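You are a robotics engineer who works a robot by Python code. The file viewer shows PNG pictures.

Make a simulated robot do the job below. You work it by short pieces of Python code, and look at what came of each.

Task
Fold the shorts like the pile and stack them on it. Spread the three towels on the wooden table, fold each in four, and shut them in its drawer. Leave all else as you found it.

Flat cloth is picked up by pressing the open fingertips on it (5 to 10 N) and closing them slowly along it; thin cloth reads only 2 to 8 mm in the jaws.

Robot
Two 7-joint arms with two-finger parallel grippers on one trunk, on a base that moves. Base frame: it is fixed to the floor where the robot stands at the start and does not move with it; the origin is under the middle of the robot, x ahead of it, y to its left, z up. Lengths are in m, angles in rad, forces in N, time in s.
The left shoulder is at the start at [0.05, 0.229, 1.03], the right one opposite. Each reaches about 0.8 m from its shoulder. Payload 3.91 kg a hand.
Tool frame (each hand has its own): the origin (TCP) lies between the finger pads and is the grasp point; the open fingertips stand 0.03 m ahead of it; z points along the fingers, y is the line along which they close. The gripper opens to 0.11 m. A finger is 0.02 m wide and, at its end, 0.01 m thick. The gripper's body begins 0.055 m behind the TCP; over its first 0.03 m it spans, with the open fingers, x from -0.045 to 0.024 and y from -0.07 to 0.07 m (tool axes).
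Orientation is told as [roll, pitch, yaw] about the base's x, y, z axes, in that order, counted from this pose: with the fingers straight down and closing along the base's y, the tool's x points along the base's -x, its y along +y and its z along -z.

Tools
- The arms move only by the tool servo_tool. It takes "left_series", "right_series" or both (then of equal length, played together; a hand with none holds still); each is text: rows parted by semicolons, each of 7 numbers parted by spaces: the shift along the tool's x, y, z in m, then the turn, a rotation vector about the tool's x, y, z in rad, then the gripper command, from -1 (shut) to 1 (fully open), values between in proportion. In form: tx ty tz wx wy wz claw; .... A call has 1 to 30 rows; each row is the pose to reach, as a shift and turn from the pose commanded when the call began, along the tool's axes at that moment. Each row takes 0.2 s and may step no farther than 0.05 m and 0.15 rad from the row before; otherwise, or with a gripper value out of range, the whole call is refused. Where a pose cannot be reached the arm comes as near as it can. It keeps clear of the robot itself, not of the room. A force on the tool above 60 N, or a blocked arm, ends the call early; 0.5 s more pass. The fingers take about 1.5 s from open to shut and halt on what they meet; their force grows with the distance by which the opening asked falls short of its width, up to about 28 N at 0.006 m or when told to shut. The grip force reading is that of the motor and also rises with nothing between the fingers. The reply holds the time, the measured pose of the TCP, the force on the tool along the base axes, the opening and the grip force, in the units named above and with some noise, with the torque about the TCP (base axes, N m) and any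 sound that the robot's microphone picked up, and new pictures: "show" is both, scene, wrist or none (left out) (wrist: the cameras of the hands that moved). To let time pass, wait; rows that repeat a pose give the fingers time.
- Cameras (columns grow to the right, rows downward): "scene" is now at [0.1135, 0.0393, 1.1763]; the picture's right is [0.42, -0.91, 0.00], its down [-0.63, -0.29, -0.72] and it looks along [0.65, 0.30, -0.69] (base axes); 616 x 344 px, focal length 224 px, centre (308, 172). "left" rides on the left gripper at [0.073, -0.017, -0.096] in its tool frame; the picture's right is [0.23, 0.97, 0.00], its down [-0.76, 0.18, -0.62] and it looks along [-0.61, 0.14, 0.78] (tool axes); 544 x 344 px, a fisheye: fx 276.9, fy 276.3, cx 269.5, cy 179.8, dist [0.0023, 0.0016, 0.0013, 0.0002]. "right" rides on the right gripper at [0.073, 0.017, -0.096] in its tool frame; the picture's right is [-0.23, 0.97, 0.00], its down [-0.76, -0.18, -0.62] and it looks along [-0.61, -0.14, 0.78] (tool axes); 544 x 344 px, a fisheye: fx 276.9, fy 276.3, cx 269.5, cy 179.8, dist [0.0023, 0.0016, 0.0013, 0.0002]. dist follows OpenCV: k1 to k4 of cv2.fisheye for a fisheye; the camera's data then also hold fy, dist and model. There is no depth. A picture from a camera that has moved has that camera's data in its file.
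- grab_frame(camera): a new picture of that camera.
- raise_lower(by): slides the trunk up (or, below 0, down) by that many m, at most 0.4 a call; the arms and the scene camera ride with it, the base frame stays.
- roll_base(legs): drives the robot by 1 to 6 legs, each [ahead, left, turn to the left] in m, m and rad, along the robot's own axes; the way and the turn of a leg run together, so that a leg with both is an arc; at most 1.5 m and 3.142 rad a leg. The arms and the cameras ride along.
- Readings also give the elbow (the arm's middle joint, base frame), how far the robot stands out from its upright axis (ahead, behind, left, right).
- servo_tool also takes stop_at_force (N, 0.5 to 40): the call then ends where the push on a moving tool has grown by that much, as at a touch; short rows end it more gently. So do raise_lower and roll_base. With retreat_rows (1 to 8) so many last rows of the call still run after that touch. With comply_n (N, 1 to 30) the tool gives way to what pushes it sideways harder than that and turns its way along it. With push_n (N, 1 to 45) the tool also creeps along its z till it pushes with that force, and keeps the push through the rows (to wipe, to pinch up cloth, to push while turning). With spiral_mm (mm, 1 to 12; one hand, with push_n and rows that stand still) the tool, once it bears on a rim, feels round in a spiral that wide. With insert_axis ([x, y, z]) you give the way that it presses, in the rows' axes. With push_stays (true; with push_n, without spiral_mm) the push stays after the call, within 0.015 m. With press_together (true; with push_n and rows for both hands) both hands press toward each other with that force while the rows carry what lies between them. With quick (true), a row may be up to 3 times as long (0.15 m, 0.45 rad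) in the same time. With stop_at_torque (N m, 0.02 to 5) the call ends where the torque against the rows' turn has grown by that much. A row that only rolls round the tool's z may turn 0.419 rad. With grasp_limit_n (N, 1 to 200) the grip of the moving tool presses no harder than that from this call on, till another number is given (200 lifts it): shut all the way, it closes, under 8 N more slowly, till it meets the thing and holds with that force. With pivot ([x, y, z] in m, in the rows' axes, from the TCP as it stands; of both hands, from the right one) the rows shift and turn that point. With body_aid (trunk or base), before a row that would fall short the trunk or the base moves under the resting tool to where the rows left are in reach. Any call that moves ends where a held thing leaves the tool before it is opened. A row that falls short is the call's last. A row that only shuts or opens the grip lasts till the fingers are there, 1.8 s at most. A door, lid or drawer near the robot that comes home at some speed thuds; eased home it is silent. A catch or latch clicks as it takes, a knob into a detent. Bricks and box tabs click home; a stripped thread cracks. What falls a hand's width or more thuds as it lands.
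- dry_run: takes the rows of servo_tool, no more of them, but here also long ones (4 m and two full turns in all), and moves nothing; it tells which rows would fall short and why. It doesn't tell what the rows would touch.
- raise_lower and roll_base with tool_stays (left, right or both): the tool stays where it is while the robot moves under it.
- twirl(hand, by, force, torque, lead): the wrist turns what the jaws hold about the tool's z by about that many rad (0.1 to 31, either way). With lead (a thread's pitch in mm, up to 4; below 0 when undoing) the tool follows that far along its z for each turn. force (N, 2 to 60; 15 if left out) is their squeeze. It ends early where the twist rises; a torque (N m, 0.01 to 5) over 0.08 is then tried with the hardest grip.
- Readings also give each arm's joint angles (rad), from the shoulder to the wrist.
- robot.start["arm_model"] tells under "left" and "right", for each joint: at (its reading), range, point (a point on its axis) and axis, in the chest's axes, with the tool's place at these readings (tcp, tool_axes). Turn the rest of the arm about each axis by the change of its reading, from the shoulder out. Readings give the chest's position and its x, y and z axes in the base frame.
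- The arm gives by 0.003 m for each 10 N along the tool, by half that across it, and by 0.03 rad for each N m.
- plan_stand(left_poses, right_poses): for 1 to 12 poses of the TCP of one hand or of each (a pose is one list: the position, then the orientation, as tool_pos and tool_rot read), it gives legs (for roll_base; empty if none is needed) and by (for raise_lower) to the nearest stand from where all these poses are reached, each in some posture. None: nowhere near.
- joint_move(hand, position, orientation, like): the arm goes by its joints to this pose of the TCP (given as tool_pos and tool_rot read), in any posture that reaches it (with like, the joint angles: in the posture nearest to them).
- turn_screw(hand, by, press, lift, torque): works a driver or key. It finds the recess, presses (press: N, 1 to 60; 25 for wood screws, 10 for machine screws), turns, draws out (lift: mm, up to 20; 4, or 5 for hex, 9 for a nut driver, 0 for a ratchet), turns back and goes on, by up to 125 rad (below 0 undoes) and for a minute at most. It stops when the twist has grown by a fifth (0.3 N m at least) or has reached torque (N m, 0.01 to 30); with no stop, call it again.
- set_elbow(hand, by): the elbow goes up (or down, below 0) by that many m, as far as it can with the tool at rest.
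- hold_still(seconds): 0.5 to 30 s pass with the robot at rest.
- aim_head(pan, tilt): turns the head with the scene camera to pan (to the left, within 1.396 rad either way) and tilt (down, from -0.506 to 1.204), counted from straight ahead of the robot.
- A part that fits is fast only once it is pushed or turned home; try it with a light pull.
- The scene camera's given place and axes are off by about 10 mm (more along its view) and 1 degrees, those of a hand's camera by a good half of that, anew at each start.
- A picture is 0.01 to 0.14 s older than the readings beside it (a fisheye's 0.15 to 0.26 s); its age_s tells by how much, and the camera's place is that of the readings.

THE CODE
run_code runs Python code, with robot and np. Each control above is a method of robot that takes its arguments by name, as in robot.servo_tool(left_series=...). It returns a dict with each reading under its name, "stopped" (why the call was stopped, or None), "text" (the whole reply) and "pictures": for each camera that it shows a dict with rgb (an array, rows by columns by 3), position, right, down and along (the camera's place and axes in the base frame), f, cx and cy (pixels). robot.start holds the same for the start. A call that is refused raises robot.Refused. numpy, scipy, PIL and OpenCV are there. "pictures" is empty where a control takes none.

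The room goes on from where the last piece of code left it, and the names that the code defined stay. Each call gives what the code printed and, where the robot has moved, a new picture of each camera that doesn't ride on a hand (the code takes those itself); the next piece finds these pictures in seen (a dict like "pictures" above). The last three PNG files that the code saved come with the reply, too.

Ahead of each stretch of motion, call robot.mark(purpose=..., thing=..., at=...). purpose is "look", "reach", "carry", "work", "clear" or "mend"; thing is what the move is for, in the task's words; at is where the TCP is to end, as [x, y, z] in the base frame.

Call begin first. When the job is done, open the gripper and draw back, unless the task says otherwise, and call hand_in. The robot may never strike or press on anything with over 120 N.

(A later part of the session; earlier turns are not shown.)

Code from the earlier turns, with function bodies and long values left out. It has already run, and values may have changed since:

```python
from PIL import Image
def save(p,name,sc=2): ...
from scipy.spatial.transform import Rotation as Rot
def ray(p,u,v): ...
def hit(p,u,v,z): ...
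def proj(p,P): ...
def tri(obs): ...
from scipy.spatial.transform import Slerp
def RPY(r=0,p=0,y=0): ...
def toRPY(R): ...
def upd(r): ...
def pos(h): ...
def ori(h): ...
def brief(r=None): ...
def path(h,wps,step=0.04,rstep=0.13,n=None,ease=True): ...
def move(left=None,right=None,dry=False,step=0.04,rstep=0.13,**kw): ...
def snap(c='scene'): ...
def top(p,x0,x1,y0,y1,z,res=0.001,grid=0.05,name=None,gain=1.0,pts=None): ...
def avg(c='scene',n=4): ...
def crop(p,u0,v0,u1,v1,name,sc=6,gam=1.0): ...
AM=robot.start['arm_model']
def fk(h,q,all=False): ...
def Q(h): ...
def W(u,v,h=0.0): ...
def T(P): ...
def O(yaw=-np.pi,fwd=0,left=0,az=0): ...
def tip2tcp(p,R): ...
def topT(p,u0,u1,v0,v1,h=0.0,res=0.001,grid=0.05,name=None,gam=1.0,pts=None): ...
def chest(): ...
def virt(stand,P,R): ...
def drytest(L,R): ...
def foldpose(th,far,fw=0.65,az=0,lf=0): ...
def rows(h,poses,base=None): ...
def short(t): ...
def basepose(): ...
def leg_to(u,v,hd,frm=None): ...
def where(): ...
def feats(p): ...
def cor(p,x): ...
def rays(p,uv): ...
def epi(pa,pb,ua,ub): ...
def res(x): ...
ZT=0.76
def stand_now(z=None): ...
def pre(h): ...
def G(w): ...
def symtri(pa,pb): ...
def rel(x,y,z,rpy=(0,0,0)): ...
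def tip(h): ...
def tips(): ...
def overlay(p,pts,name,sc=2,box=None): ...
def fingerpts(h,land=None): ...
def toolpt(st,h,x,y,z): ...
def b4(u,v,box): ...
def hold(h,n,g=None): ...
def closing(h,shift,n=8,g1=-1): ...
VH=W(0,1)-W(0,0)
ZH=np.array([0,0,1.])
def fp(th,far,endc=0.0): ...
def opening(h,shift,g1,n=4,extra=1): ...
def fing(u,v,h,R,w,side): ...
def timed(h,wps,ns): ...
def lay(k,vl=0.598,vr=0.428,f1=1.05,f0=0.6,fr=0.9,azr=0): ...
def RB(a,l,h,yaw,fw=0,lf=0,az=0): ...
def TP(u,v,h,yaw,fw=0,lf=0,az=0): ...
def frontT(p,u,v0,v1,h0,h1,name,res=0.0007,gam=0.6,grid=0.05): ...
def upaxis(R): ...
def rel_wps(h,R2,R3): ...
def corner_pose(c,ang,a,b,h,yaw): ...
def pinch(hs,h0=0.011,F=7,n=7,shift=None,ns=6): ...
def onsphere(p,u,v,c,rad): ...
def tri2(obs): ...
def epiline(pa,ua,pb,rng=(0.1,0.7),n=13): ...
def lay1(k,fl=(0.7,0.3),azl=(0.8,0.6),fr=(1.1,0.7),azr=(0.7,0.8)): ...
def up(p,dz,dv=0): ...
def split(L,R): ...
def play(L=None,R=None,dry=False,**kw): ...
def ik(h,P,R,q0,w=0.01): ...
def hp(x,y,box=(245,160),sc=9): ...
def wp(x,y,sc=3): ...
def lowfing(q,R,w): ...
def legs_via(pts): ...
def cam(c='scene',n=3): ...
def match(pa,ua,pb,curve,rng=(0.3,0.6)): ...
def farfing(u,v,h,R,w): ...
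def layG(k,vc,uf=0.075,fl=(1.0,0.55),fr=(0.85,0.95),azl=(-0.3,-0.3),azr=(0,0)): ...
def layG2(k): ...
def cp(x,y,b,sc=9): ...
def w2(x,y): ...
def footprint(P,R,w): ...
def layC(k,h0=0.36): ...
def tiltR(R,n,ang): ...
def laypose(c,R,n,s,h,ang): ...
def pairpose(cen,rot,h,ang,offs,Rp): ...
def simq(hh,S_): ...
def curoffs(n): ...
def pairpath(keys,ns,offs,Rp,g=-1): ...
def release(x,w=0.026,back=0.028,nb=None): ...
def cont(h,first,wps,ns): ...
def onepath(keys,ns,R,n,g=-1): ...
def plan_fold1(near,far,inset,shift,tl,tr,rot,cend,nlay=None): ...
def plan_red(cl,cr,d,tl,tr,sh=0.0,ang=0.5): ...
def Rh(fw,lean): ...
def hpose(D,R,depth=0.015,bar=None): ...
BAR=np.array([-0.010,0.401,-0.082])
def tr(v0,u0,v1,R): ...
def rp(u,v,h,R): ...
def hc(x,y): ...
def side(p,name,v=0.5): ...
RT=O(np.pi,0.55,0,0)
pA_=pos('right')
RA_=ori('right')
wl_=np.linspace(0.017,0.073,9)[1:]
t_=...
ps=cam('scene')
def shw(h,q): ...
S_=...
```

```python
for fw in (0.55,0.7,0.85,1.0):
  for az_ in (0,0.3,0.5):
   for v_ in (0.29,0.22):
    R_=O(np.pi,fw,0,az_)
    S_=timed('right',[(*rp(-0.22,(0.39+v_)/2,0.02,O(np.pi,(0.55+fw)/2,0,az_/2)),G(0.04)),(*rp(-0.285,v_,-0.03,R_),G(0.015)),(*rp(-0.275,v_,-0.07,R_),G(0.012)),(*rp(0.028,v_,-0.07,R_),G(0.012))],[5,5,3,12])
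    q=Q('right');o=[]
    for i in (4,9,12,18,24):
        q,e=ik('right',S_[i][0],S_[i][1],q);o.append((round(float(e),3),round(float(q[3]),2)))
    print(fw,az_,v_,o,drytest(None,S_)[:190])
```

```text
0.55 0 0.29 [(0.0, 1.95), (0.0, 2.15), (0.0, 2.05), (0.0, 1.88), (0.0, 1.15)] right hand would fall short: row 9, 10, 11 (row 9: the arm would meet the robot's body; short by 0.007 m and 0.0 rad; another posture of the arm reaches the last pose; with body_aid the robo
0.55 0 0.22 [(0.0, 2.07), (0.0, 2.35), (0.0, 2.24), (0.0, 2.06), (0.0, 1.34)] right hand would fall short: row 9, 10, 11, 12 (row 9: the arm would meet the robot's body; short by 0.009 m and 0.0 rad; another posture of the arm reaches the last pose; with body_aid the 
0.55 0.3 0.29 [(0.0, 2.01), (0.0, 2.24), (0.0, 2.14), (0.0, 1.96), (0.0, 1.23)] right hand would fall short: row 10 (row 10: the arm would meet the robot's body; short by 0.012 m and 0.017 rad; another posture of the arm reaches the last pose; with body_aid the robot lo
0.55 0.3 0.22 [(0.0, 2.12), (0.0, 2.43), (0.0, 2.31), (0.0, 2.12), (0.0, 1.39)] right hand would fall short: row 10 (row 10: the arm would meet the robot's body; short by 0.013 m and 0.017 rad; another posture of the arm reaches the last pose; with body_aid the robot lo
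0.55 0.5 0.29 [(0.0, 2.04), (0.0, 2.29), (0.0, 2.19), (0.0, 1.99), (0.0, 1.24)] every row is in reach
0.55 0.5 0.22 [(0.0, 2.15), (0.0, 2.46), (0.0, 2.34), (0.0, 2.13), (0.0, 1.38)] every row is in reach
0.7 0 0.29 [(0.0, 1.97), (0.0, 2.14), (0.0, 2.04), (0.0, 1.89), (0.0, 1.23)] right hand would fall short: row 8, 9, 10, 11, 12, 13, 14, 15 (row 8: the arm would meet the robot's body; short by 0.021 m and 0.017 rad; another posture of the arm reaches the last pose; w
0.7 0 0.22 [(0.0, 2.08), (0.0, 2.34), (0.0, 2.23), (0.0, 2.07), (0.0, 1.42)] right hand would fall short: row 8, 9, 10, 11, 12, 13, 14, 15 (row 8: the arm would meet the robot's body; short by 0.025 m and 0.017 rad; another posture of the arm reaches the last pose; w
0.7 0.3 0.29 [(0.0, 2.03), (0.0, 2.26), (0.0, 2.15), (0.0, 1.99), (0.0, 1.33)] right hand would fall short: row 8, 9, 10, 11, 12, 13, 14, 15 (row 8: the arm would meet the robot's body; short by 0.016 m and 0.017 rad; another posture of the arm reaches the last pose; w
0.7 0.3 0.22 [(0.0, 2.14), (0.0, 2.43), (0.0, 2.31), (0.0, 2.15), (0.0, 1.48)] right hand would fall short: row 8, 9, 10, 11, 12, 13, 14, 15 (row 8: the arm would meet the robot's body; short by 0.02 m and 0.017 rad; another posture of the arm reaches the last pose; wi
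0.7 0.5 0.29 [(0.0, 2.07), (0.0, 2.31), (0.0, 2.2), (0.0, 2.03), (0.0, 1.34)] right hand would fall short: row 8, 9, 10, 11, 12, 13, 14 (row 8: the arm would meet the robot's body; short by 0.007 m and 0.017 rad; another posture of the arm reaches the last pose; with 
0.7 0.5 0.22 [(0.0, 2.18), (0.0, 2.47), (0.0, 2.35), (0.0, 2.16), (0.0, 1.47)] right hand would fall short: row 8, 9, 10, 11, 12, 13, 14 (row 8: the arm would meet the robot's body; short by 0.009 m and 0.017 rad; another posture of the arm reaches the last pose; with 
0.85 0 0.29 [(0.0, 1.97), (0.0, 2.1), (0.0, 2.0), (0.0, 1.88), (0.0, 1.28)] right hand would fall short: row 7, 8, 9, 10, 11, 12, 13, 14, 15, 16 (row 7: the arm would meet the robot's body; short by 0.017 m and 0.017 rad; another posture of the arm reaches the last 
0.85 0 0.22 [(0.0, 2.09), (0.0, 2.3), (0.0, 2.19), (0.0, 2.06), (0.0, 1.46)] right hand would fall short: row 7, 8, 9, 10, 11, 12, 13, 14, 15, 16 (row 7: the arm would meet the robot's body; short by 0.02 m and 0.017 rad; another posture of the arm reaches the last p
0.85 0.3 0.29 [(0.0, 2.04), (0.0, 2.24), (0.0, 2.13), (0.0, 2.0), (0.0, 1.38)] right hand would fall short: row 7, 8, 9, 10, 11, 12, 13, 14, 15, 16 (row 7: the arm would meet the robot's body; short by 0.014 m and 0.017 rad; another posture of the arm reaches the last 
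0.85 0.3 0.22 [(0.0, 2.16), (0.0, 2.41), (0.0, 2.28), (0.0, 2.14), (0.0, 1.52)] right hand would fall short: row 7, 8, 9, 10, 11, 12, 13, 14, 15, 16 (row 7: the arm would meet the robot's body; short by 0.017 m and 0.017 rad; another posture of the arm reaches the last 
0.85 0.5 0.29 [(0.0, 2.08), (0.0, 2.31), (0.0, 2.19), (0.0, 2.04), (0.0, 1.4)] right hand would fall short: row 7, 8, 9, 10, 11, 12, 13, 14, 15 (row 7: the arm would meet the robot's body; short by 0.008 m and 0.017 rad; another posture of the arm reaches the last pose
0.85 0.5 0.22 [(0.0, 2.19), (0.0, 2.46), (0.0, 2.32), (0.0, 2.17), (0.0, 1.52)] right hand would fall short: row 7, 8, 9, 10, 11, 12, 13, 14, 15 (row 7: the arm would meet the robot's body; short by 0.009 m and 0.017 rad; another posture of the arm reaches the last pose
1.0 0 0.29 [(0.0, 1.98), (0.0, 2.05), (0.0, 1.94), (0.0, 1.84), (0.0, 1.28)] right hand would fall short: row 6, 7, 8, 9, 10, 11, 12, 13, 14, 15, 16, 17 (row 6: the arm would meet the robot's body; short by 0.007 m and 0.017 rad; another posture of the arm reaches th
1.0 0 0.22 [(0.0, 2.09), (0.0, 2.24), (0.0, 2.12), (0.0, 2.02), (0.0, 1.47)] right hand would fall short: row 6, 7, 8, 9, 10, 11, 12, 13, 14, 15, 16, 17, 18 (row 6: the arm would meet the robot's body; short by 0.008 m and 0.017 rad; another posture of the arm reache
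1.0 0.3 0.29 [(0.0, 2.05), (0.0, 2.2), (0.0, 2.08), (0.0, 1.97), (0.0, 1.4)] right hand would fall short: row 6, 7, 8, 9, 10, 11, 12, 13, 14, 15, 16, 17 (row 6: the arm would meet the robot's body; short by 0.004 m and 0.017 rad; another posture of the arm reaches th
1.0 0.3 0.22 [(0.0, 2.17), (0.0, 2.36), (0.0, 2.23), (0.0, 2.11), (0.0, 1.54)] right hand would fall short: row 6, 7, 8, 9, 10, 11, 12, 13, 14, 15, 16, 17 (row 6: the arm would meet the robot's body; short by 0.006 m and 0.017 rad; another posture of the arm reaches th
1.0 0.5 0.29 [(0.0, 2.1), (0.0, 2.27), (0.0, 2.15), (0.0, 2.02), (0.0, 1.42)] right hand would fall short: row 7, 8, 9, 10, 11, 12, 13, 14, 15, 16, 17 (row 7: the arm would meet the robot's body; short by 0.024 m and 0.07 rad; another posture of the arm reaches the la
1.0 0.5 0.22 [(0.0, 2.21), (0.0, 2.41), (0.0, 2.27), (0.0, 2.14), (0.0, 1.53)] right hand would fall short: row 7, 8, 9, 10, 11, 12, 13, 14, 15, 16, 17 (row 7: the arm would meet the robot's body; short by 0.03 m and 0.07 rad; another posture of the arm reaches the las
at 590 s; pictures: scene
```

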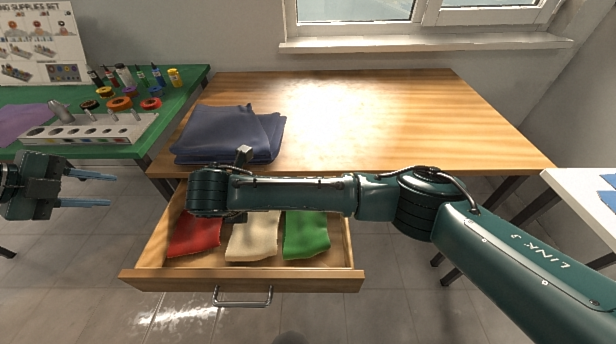

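```python
def plan_close(fw,lean,v_):
    R_=Rh(fw,lean)
    Rm=Slerp([0,1],Rot.from_matrix(np.array([ori('left'),R_])))(0.6).as_matrix()
    L=timed('left',[(*rp(-0.235,0.64,0.045,Rm),G(0.02)),(*rp(-0.285,v_+0.015,-0.035,R_),G(0.004)),(*rp(-0.277,v_,-0.075,R_),G(0.004))],[5,5,3])
    return R_,L
Rr=timed('right',[(*rp(-0.125,0.22,0.07,RT),G(0.073)),(*rp(-0.17,0.0,0.12,RT),G(0.073))],[6,7])
for fw in (0.75,0.85,0.95,1.05):
  for lean in (0.15,0.3,0.45):
    for v_ in (0.54,0.59):
        R_,L=plan_close(fw,lean,v_)
        L2=cont('left',L,[(*rp(0.022,v_,-0.075,R_),G(0.004))],[12])
        q=Q('left');o=[]
        for i in (4,9,12,18,24):
            q,e=ik('left',L2[i][0],L2[i][1],q);o.append((round(float(e),3),round(float(q[3]),2)))
        print(fw,lean,v_,o,drytest(L2,Rr+[Rr[-1]]*12)[:150])
```

```text
0.75 0.15 0.54 [(0.0, 2.34), (0.0, 2.5), (0.0, 2.4), (0.0, 2.1), (0.0, 1.6)] right hand would fall short: row 13, 14, 15, 16, 17, 18, 19, 20, 21, 22, 23, 24, 25 (row 13: joint 4 at its end (1 is at the shoulder); short by 0.022
0.75 0.15 0.59 [(0.0, 2.34), (0.0, 2.41), (0.0, 2.32), (0.0, 2.04), (0.0, 1.54)] right hand would fall short: row 13, 14, 15, 16, 17, 18, 19, 20, 21, 22, 23, 24, 25 (row 13: joint 4 at its end (1 is at the shoulder); short by 0.022
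0.75 0.3 0.54 [(0.0, 2.27), (0.0, 2.43), (0.0, 2.33), (0.0, 2.04), (0.0, 1.53)] right hand would fall short: row 13, 14, 15, 16, 17, 18, 19, 20, 21, 22, 23, 24, 25 (row 13: joint 4 at its end (1 is at the shoulder); short by 0.022
0.75 0.3 0.59 [(0.0, 2.27), (0.0, 2.31), (0.0, 2.23), (0.0, 1.95), (0.0, 1.45)] right hand would fall short: row 13, 14, 15, 16, 17, 18, 19, 20, 21, 22, 23, 24, 25 (row 13: joint 4 at its end (1 is at the shoulder); short by 0.022
0.75 0.45 0.54 [(0.0, 2.19), (0.0, 2.33), (0.0, 2.23), (0.0, 1.94), (0.0, 1.43)] right hand would fall short: row 13, 14, 15, 16, 17, 18, 19, 20, 21, 22, 23, 24, 25 (row 13: joint 4 at its end (1 is at the shoulder); short by 0.022
0.75 0.45 0.59 [(0.0, 2.19), (0.0, 2.2), (0.009, 2.15), (0.0, 1.84), (0.0, 1.33)] left hand would fall short: row 13, 14, 15, 16, 17, 18, 19, 20, 21, 22, 23 (row 13: joint 3, 7 at its end (1 is at the shoulder); short by 0.011 m and
0.85 0.15 0.54 [(0.0, 2.34), (0.0, 2.47), (0.0, 2.36), (0.0, 2.1), (0.0, 1.63)] right hand would fall short: row 13, 14, 15, 16, 17, 18, 19, 20, 21, 22, 23, 24, 25 (row 13: joint 4 at its end (1 is at the shoulder); short by 0.022
0.85 0.15 0.59 [(0.0, 2.34), (0.0, 2.38), (0.0, 2.28), (0.0, 2.03), (0.0, 1.56)] right hand would fall short: row 13, 14, 15, 16, 17, 18, 19, 20, 21, 22, 23, 24, 25 (row 13: joint 4 at its end (1 is at the shoulder); short by 0.022
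0.85 0.3 0.54 [(0.0, 2.27), (0.0, 2.4), (0.0, 2.29), (0.0, 2.03), (0.0, 1.55)] right hand would fall short: row 13, 14, 15, 16, 17, 18, 19, 20, 21, 22, 23, 24, 25 (row 13: joint 4 at its end (1 is at the shoulder); short by 0.022
0.85 0.3 0.59 [(0.0, 2.27), (0.0, 2.29), (0.0, 2.2), (0.0, 1.95), (0.0, 1.47)] right hand would fall short: row 13, 14, 15, 16, 17, 18, 19, 20, 21, 22, 23, 24, 25 (row 13: joint 4 at its end (1 is at the shoulder); short by 0.022
0.85 0.45 0.54 [(0.0, 2.2), (0.0, 2.3), (0.0, 2.21), (0.0, 1.94), (0.0, 1.45)] right hand would fall short: row 13, 14, 15, 16, 17, 18, 19, 20, 21, 22, 23, 24, 25 (row 13: joint 4 at its end (1 is at the shoulder); short by 0.022
0.85 0.45 0.59 [(0.0, 2.2), (0.0, 2.18), (0.026, 2.16), (0.0, 1.84), (0.0, 1.35)] left hand would fall short: row 11, 12, 13, 14, 15, 16, 17, 18, 19, 20, 21, 22, 23, 24, 25 (row 11: joint 3, 7 at its end (1 is at the shoulder); shor
0.95 0.15 0.54 [(0.0, 2.34), (0.0, 2.43), (0.0, 2.31), (0.0, 2.08), (0.0, 1.63)] right hand would fall short: row 13, 14, 15, 16, 17, 18, 19, 20, 21, 22, 23, 24, 25 (row 13: joint 4 at its end (1 is at the shoulder); short by 0.022
0.95 0.15 0.59 [(0.0, 2.34), (0.0, 2.34), (0.0, 2.24), (0.0, 2.02), (0.0, 1.57)] right hand would fall short: row 13, 14, 15, 16, 17, 18, 19, 20, 21, 22, 23, 24, 25 (row 13: joint 4 at its end (1 is at the shoulder); short by 0.022
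0.95 0.3 0.54 [(0.0, 2.27), (0.0, 2.36), (0.0, 2.25), (0.0, 2.02), (0.0, 1.56)] right hand would fall short: row 13, 14, 15, 16, 17, 18, 19, 20, 21, 22, 23, 24, 25 (row 13: joint 4 at its end (1 is at the shoulder); short by 0.022
0.95 0.3 0.59 [(0.0, 2.27), (0.0, 2.25), (0.0, 2.16), (0.0, 1.93), (0.0, 1.48)] left hand would fall short: row 10, 11, 12, 13, 14, 15, 16, 17, 18, 19, 20 (row 10: joint 3, 7 at its end (1 is at the shoulder); short by 0.01 m and 
0.95 0.45 0.54 [(0.0, 2.2), (0.023, 2.31), (0.0, 2.17), (0.0, 1.92), (0.0, 1.45)] left hand would fall short: row 9, 10, 11, 12, 13, 14, 15, 16, 17, 18, 19, 20, 21, 22, 23, 24, 25 (row 9: joint 3, 7 at its end (1 is at the shoulder)
0.95 0.45 0.59 [(0.0, 2.2), (0.005, 2.16), (0.043, 2.16), (0.0, 1.83), (0.0, 1.35)] left hand would fall short: row 10, 11, 12, 13, 14, 15, 16, 17, 18, 19, 20, 21, 22, 23, 24, 25 (row 10: joint 3, 7 at its end (1 is at the shoulder); 
1.05 0.15 0.54 [(0.0, 2.33), (0.0, 2.38), (0.0, 2.26), (0.0, 2.05), (0.0, 1.62)] right hand would fall short: row 13, 14, 15, 16, 17, 18, 19, 20, 21, 22, 23, 24, 25 (row 13: joint 4 at its end (1 is at the shoulder); short by 0.022
1.05 0.15 0.59 [(0.0, 2.33), (0.0, 2.29), (0.0, 2.18), (0.0, 1.99), (0.0, 1.56)] right hand would fall short: row 13, 14, 15, 16, 17, 18, 19, 20, 21, 22, 23, 24, 25 (row 13: joint 4 at its end (1 is at the shoulder); short by 0.022
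1.05 0.3 0.54 [(0.0, 2.26), (0.0, 2.31), (0.0, 2.2), (0.0, 1.99), (0.0, 1.55)] right hand would fall short: row 13, 14, 15, 16, 17, 18, 19, 20, 21, 22, 23, 24, 25 (row 13: joint 4 at its end (1 is at the shoulder); short by 0.022
1.05 0.3 0.59 [(0.0, 2.26), (0.0, 2.21), (0.0, 2.11), (0.0, 1.9), (0.0, 1.47)] left hand would fall short: row 10, 11, 12, 13, 14, 15, 16, 17, 18, 19, 20, 21, 22, 23, 24, 25 (row 10: joint 2, 3 at its end (1 is at the shoulder); 
1.05 0.45 0.54 [(0.0, 2.19), (0.039, 2.29), (0.075, 2.3), (0.0, 1.9), (0.0, 1.44)] left hand would fall short: row 9, 10, 11, 12, 13, 14, 15, 16, 17, 18, 19, 20, 21, 22, 23, 24, 25 (row 9: joint 3, 7 at its end (1 is at the shoulder)
1.05 0.45 0.59 [(0.0, 2.19), (0.008, 2.12), (0.047, 2.07), (0.097, 1.91), (0.181, 1.66)] left hand would fall short: row 10, 11, 12, 13, 14, 15, 16, 17, 18, 19, 20, 21, 22, 23, 24, 25 (row 10: joint 2, 3 at its end (1 is at the shoulder);
at 590 s; pictures: scene
```

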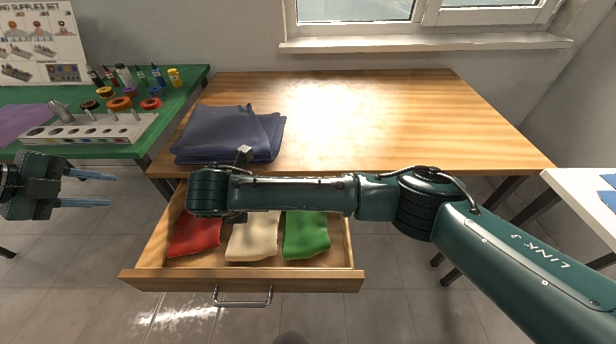

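```python
VP=0.545
RP,L=plan_close(0.9,0.25,VP)
Rr=timed('right',[(*rp(-0.11,0.22,0.07,RT),G(0.073)),(*rp(-0.125,-0.03,0.10,RT),G(0.073))],[6,7])
L2=cont('left',L,[(*rp(0.022,VP,-0.075,RP),G(0.004))],[12])
t_=drytest(L2,Rr+[Rr[-1]]*12);print(t_)
if t_.startswith('every'):
    robot.mark(purpose='reach',thing='drawer front',at=list(map(float,L[-1][0])))
    r=play(L,Rr);brief();tips()
    ps=cam('scene');pl=cam('left');save(ps,'a.png');save(pl,'c.png')
    topT(ps,-0.30,0.05,0.12,0.68,h=-0.095,res=0.0006,name='b.png')
```

```text
every row is in reach
t 593.3 stopped None base [-0.0061, 0.207, 0.078] chestz 1.074
  left [0.2262, 0.5269, 0.7031] [0.913, -0.152, -1.689] F [0.1, 1.2, 1.7] w 0.004 gf 0.1 elb [0.0131, 0.748, 1.0448]
  right [0.431, -0.0411, 0.8862] [-0.002, 0.551, -3.058] F [-1.1, 1.0, -0.8] w 0.0733 gf 0.0 elb [0.1741, -0.3049, 1.0432]
  >> ["left joints allow a turn about the tool's z of: [0.524, -5.411]", "right joints allow a turn about the tool's z of: [5.76, -0.873]", 'stops so far: 1']
tips L [-0.277  0.545 -0.075] R [-0.125 -0.03   0.101]
at 593 s; pictures: scene, a.png, c.png, b.png
```

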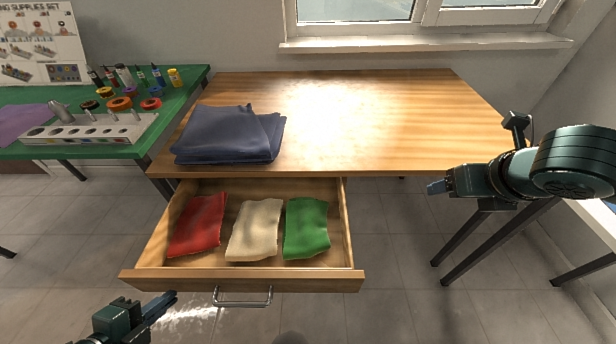

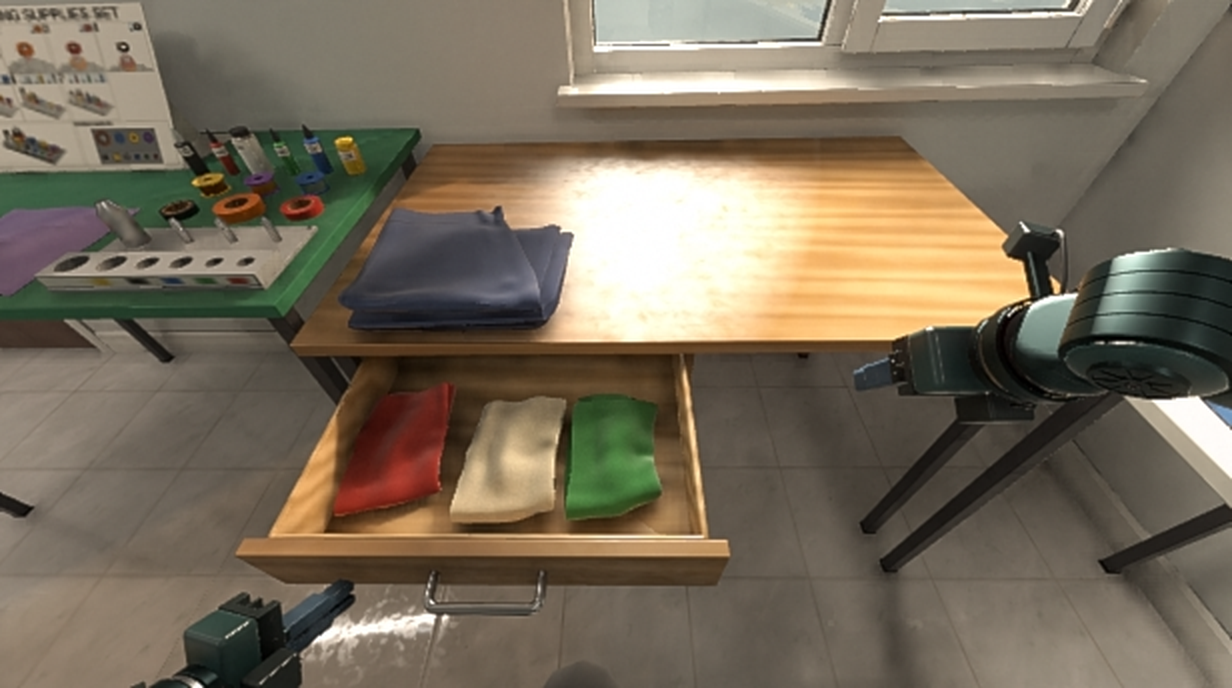

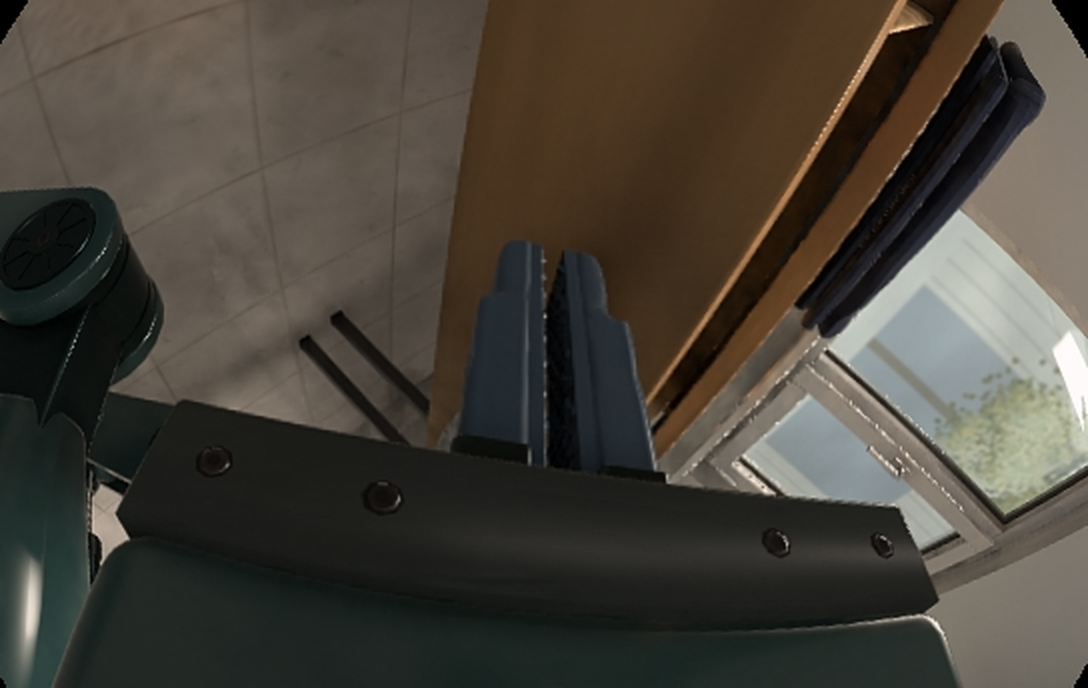

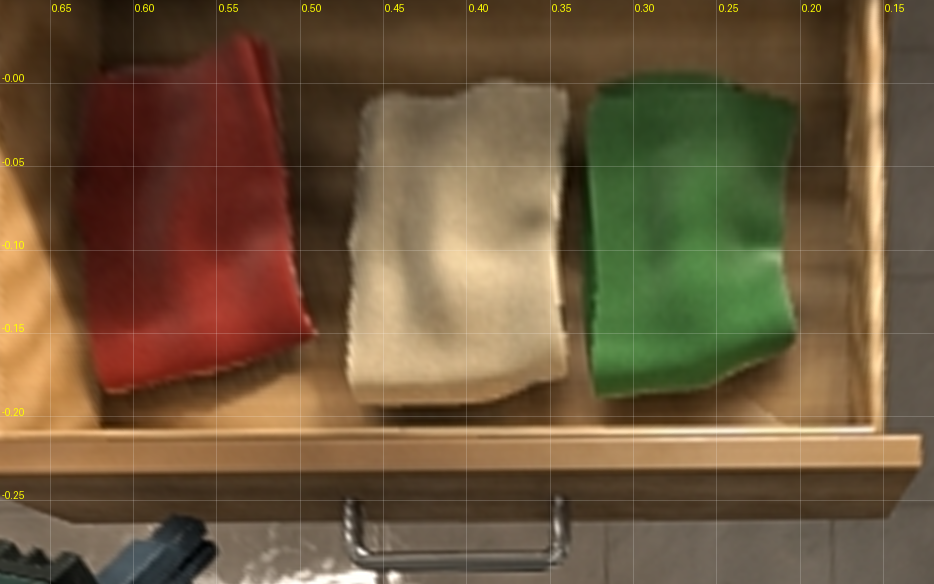

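```python
pr=cam('right');save(pr,'a.png')
Image.fromarray((255*(ps['rgb']/255.)**0.7).astype(np.uint8)).crop((150,180,350,275)).resize((1400,665),Image.LANCZOS).save('b.png')
Image.fromarray((255*(ps['rgb']/255.)**0.6).astype(np.uint8)).crop((155,90,305,180)).resize((1200,720),Image.LANCZOS).save('c.png')
```

```text
at 593 s; pictures: a.png, b.png, c.png
```

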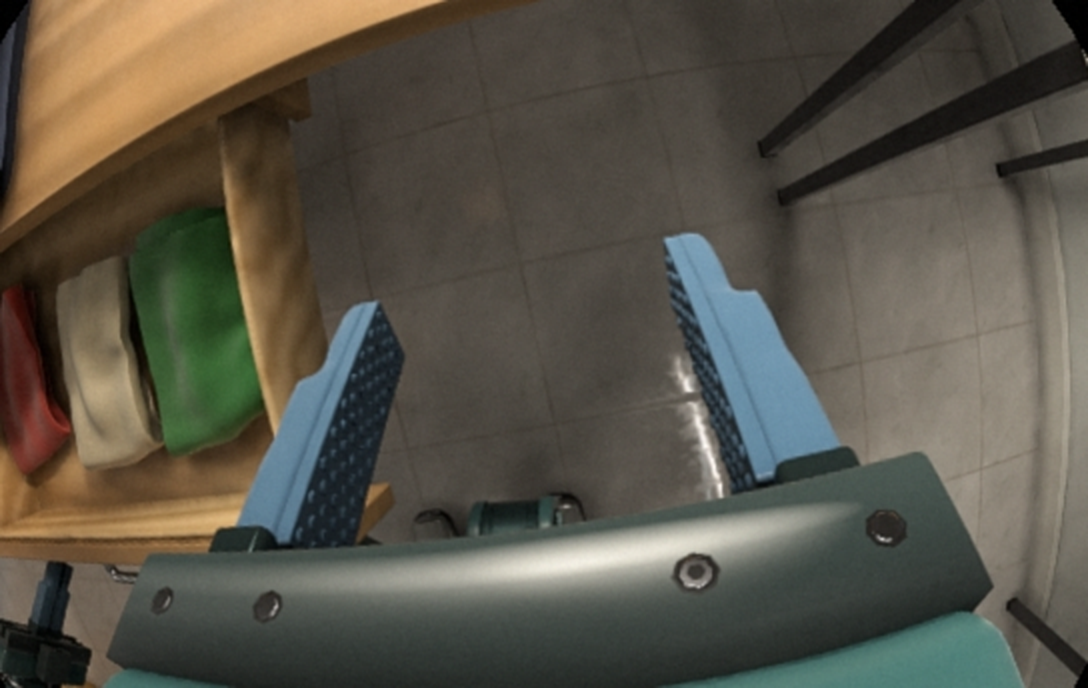

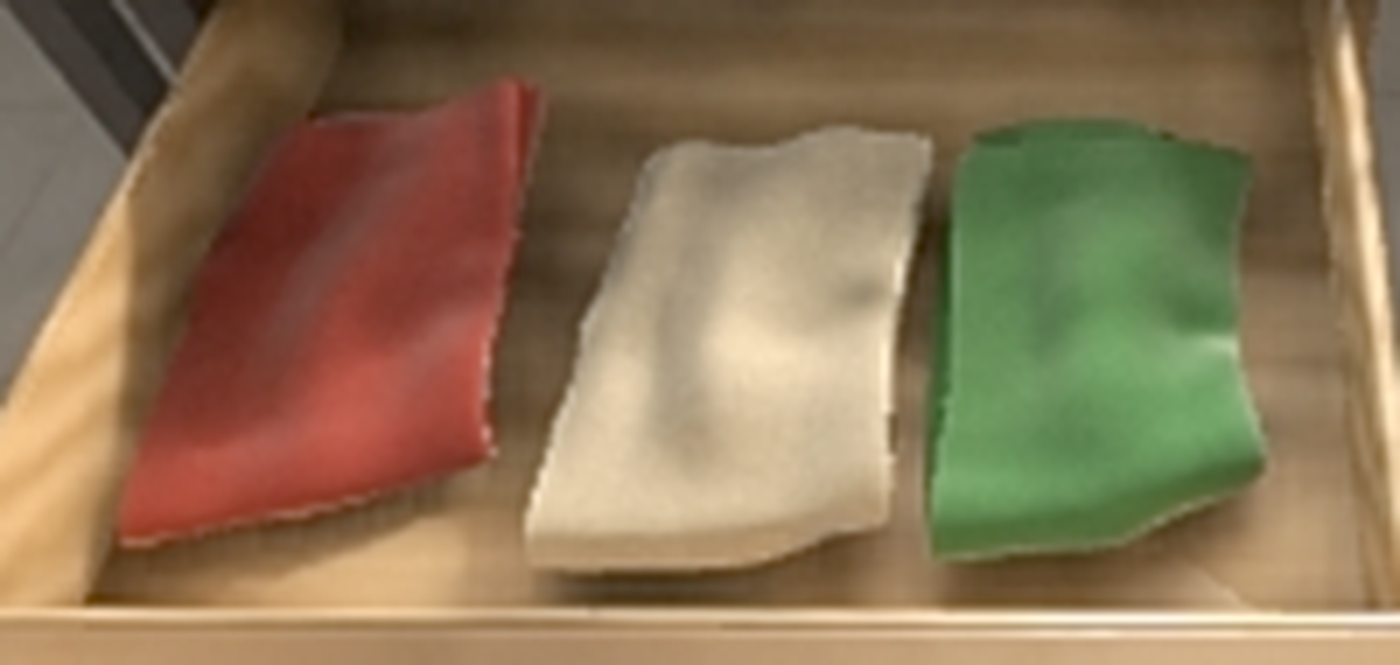

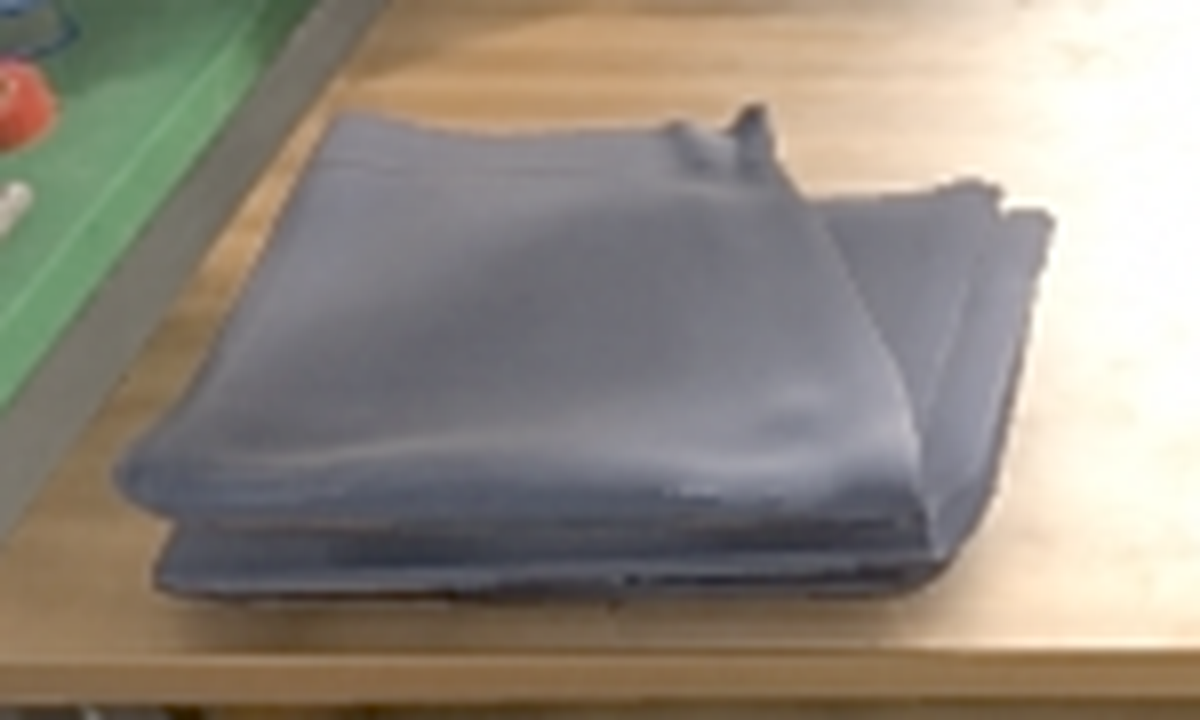

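```python
us_=[-0.270,-0.264,-0.257,-0.247,-0.233,-0.215,-0.194,-0.171,-0.148,-0.125,-0.102,-0.081,-0.062,-0.046,-0.033,-0.022,-0.013,-0.006]
L=[(*rp(u_,VP,-0.075,RP),G(0.004)) for u_ in us_]
t_=drytest(L,None);print(t_)
assert t_.startswith('every')
robot.mark(purpose='work',thing='drawer (push it shut)',at=list(map(float,rp(0.018,VP,-0.075,RP)[0])))
r=play(L,None);brief();tips()
F_=np.array(r['left_force'])
if r['stopped'] is None and np.linalg.norm(F_)<10:
    L=[(*rp(u_,VP,-0.075,RP),G(0.004)) for u_ in np.arange(-0.002,0.0301,0.0032)]
    r=play(L,None,stop_at_force=7);brief();tips()
ps=cam('scene');pl=cam('left');pr=cam('right');save(ps,'a.png');save(pl,'b.png');save(pr,'c.png')
```

```text
every row is in reach
t 597.3 stopped None base [-0.0061, 0.207, 0.078] chestz 1.0741
  left [0.497, 0.5489, 0.7036] [0.915, -0.15, -1.693] F [-0.8, 1.6, 1.3] w 0.004 gf 0.0 elb [0.1731, 0.7097, 1.0271]
  right [0.4313, -0.0406, 0.8858] [0.002, 0.551, -3.059] F [-1.3, 1.0, -0.9] w 0.0733 gf 0.0 elb [0.1761, -0.3051, 1.0429]
  >> ["left joints allow a turn about the tool's z of: [0.873, -5.585]", 'stops so far: 1']
tips L [-0.006  0.545 -0.074] R [-0.125 -0.03   0.1  ]
t 599.4 stopped stopped in row 8 (left hand): the force on the tool changed by as much as was asked; the commanded pose now lies on the row's line, as far along as the tool got base [-0.006, 0.207, 0.078] chestz 1.0734
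  left [0.5149, 0.5503, 0.7034] [0.917, -0.159, -1.683] F [-2.2, 0.2, 0.0] w 0.004 gf 0.1 elb [0.1891, 0.7012, 1.03]
  right [0.4313, -0.0406, 0.886] [0.002, 0.551, -3.059] F [-1.2, 1.2, -0.7] w 0.0733 gf 0.1 elb [0.1759, -0.305, 1.042]
  >> ["left joints allow a turn about the tool's z of: [1.047, -5.585]", 'heard: thud', 'stops so far: 1', "stopped in row 8 (left hand): the force on the tool changed by as much as was asked; the commanded pose now lies on the row's line, as far along as the tool got"]
tips L [ 0.012  0.545 -0.075] R [-0.125 -0.03   0.1  ]
at 599 s; pictures: scene, a.png, b.png, c.png
```

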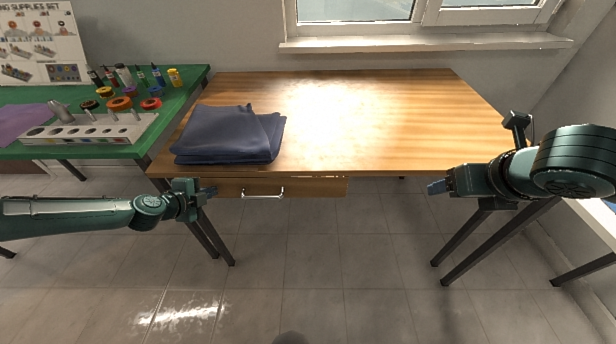

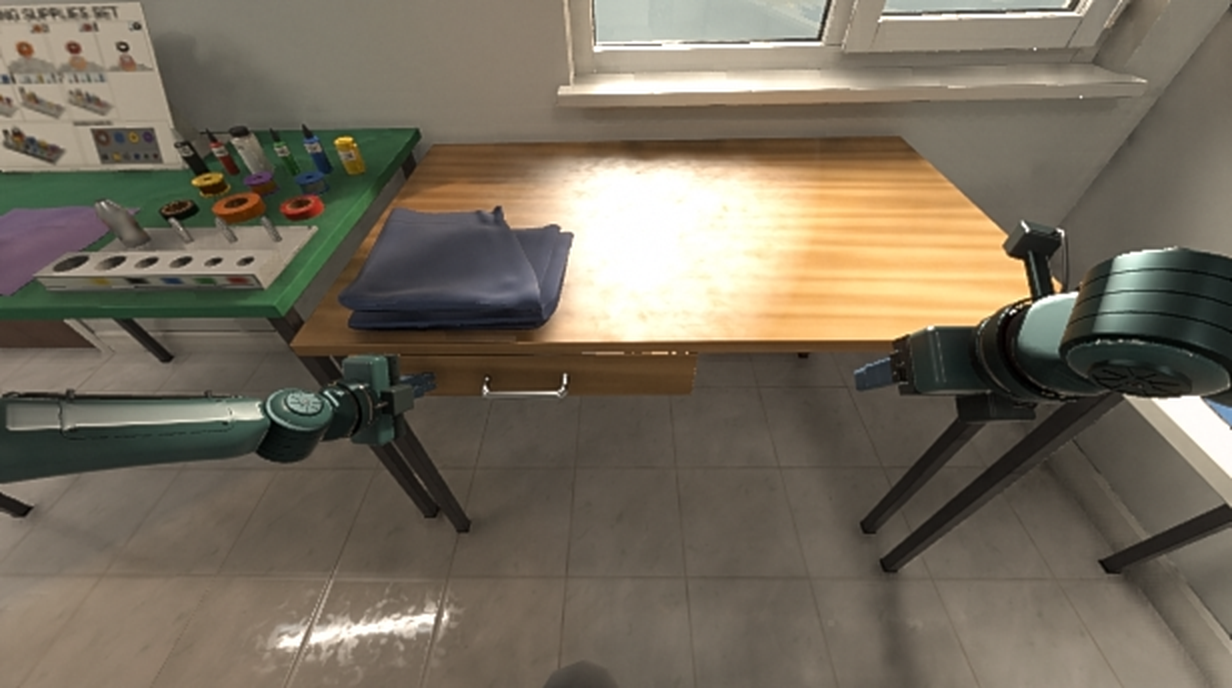

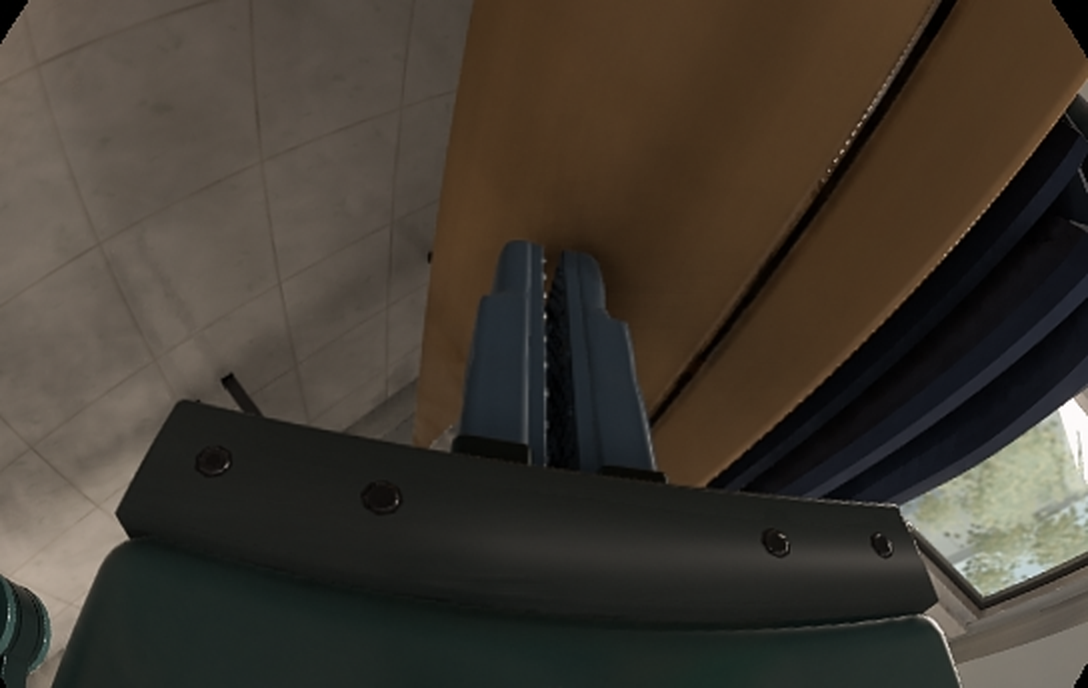

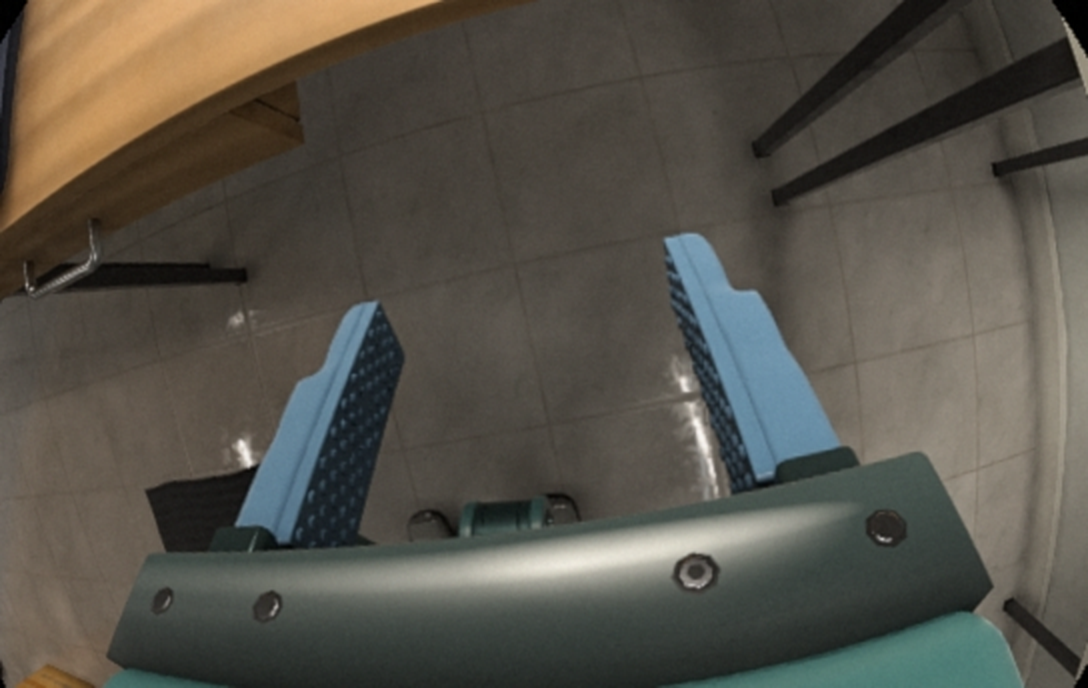

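```python
L=timed('left',[(*rp(-0.035,VP+0.005,-0.07,RP),G(0.012)),(*rp(-0.17,0.62,0.02,RP),G(0.073))],[3,7])
t_=drytest(L,None);print(t_)
assert t_.startswith('every')
robot.mark(purpose='clear',thing='drawer',at=list(map(float,L[-1][0])))
r=play(L,None);brief();tips()
ps=cam('scene');pl=cam('left');pr=cam('right');save(ps,'a.png');save(pl,'c.png')
overlay(ps,[(W(*BAR),'red'),(W(*(BAR-[0,0.05,0])),'yellow'),(W(*(BAR+[0,0.05,0])),'yellow')],'b.png',sc=6,box=(140,90,370,215))
```

```text
every row is in reach
t 602.5 stopped None base [-0.0061, 0.207, 0.078] chestz 1.0723
  left [0.3283, 0.6094, 0.7972] [0.916, -0.153, -1.691] F [0.2, -0.1, -0.1] w 0.0733 gf 0.0 elb [-0.0309, 0.743, 1.1009]
  right [0.4313, -0.0404, 0.8861] [0.002, 0.551, -3.059] F [-1.2, 1.1, -0.7] w 0.0733 gf 0.0 elb [0.175, -0.305, 1.039]
  >> ["left joints allow a turn about the tool's z of: [1.571, -5.934]", 'stops so far: 1']
tips L [-0.169  0.619  0.019] R [-0.125 -0.029  0.101]
at 603 s; pictures: scene, a.png, c.png, b.png
```

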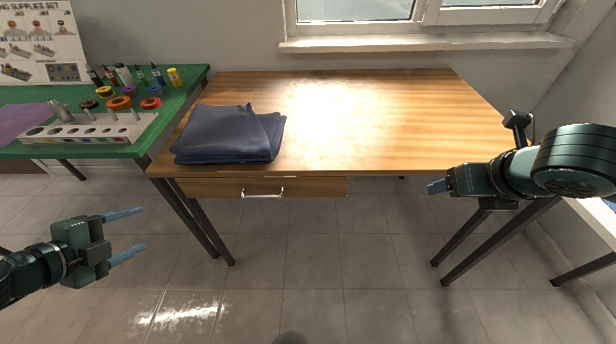

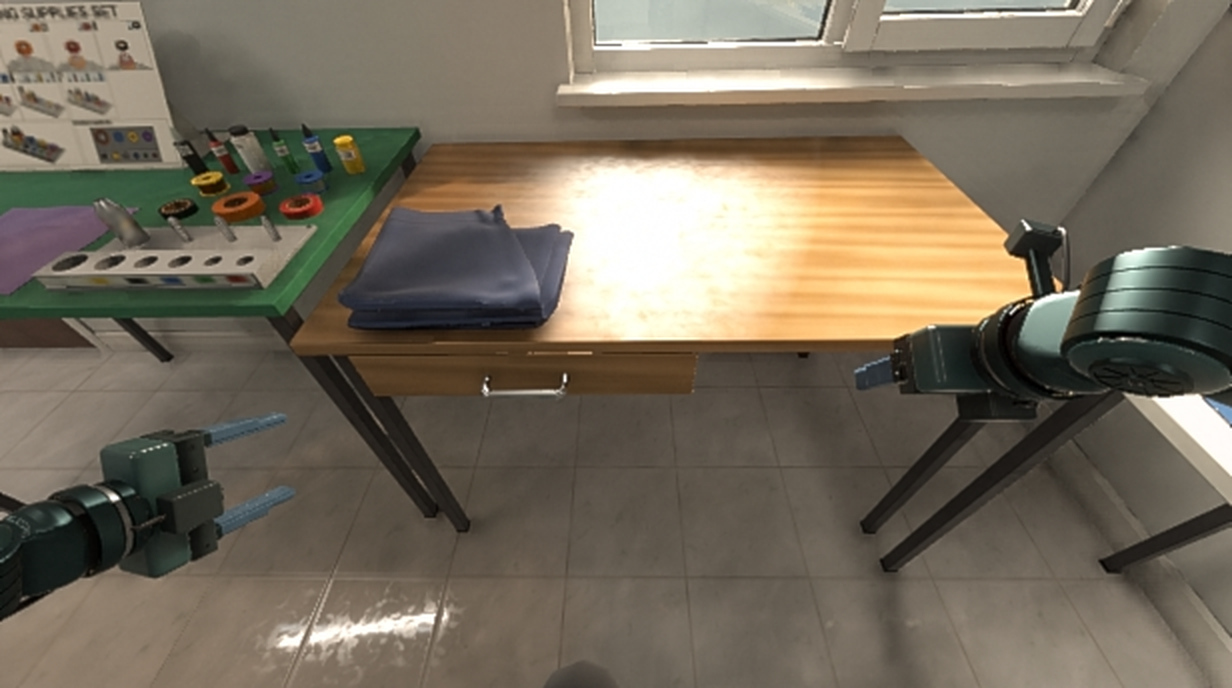

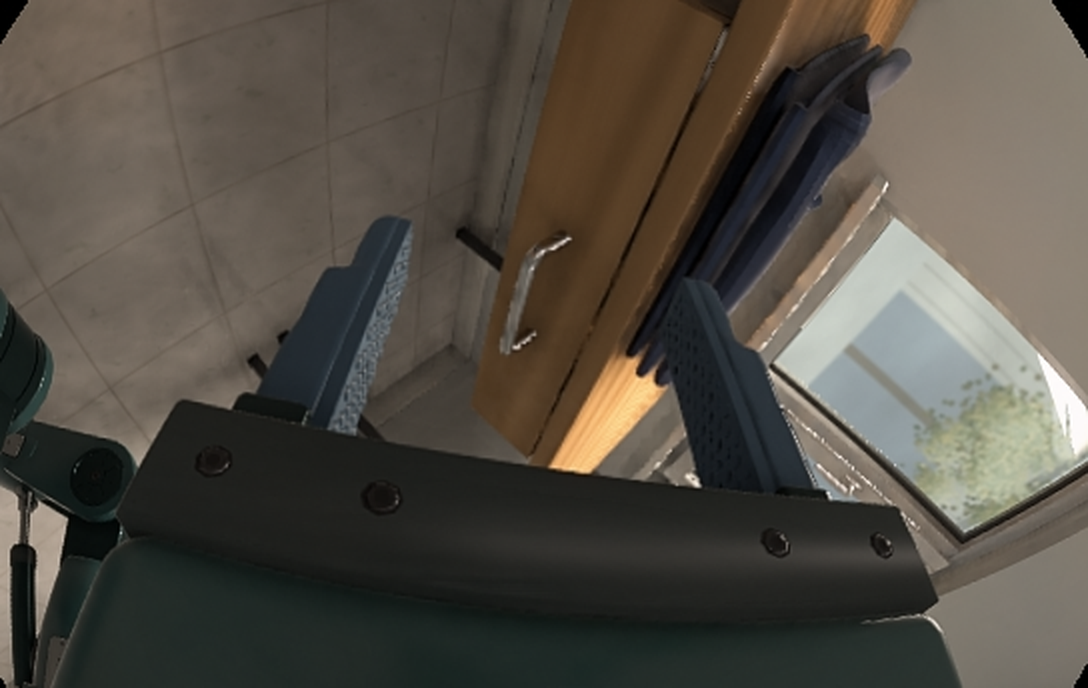

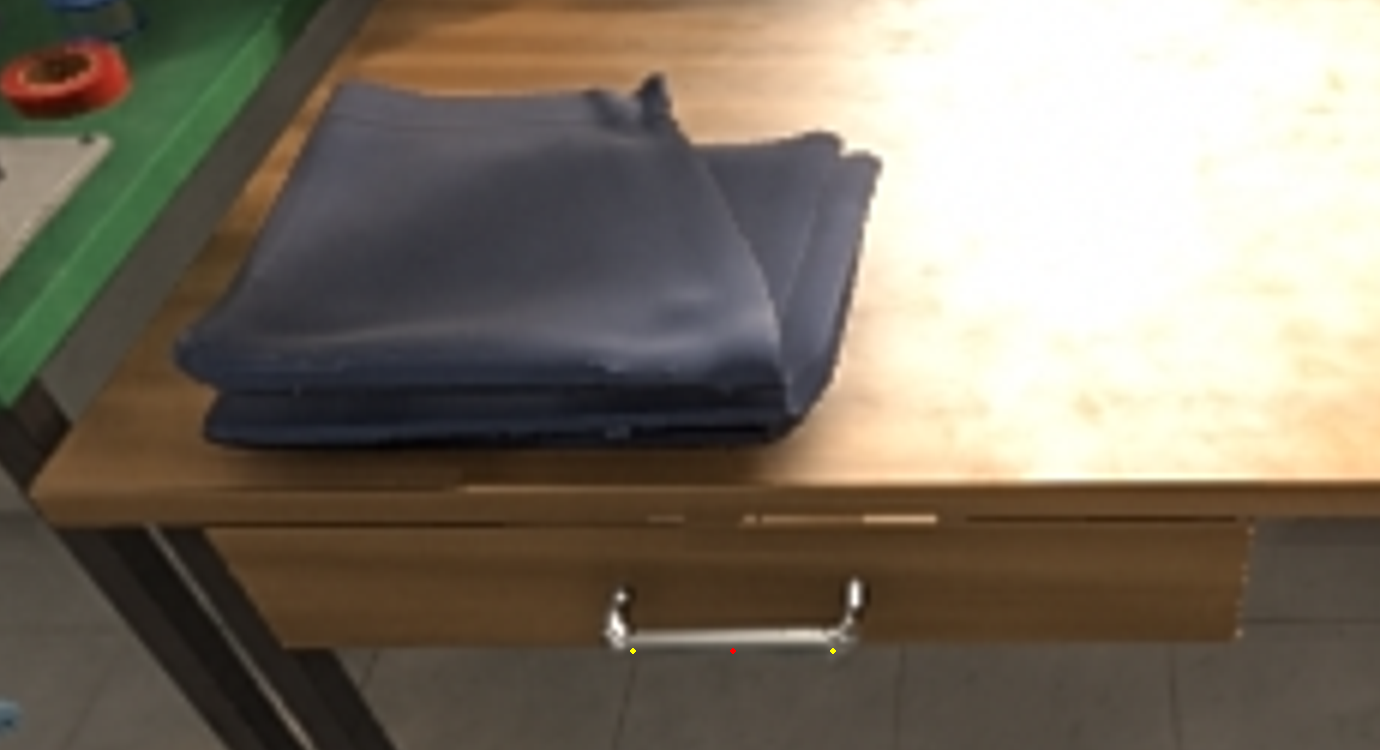

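Request:
hand_in()

```text
Handed in.
```

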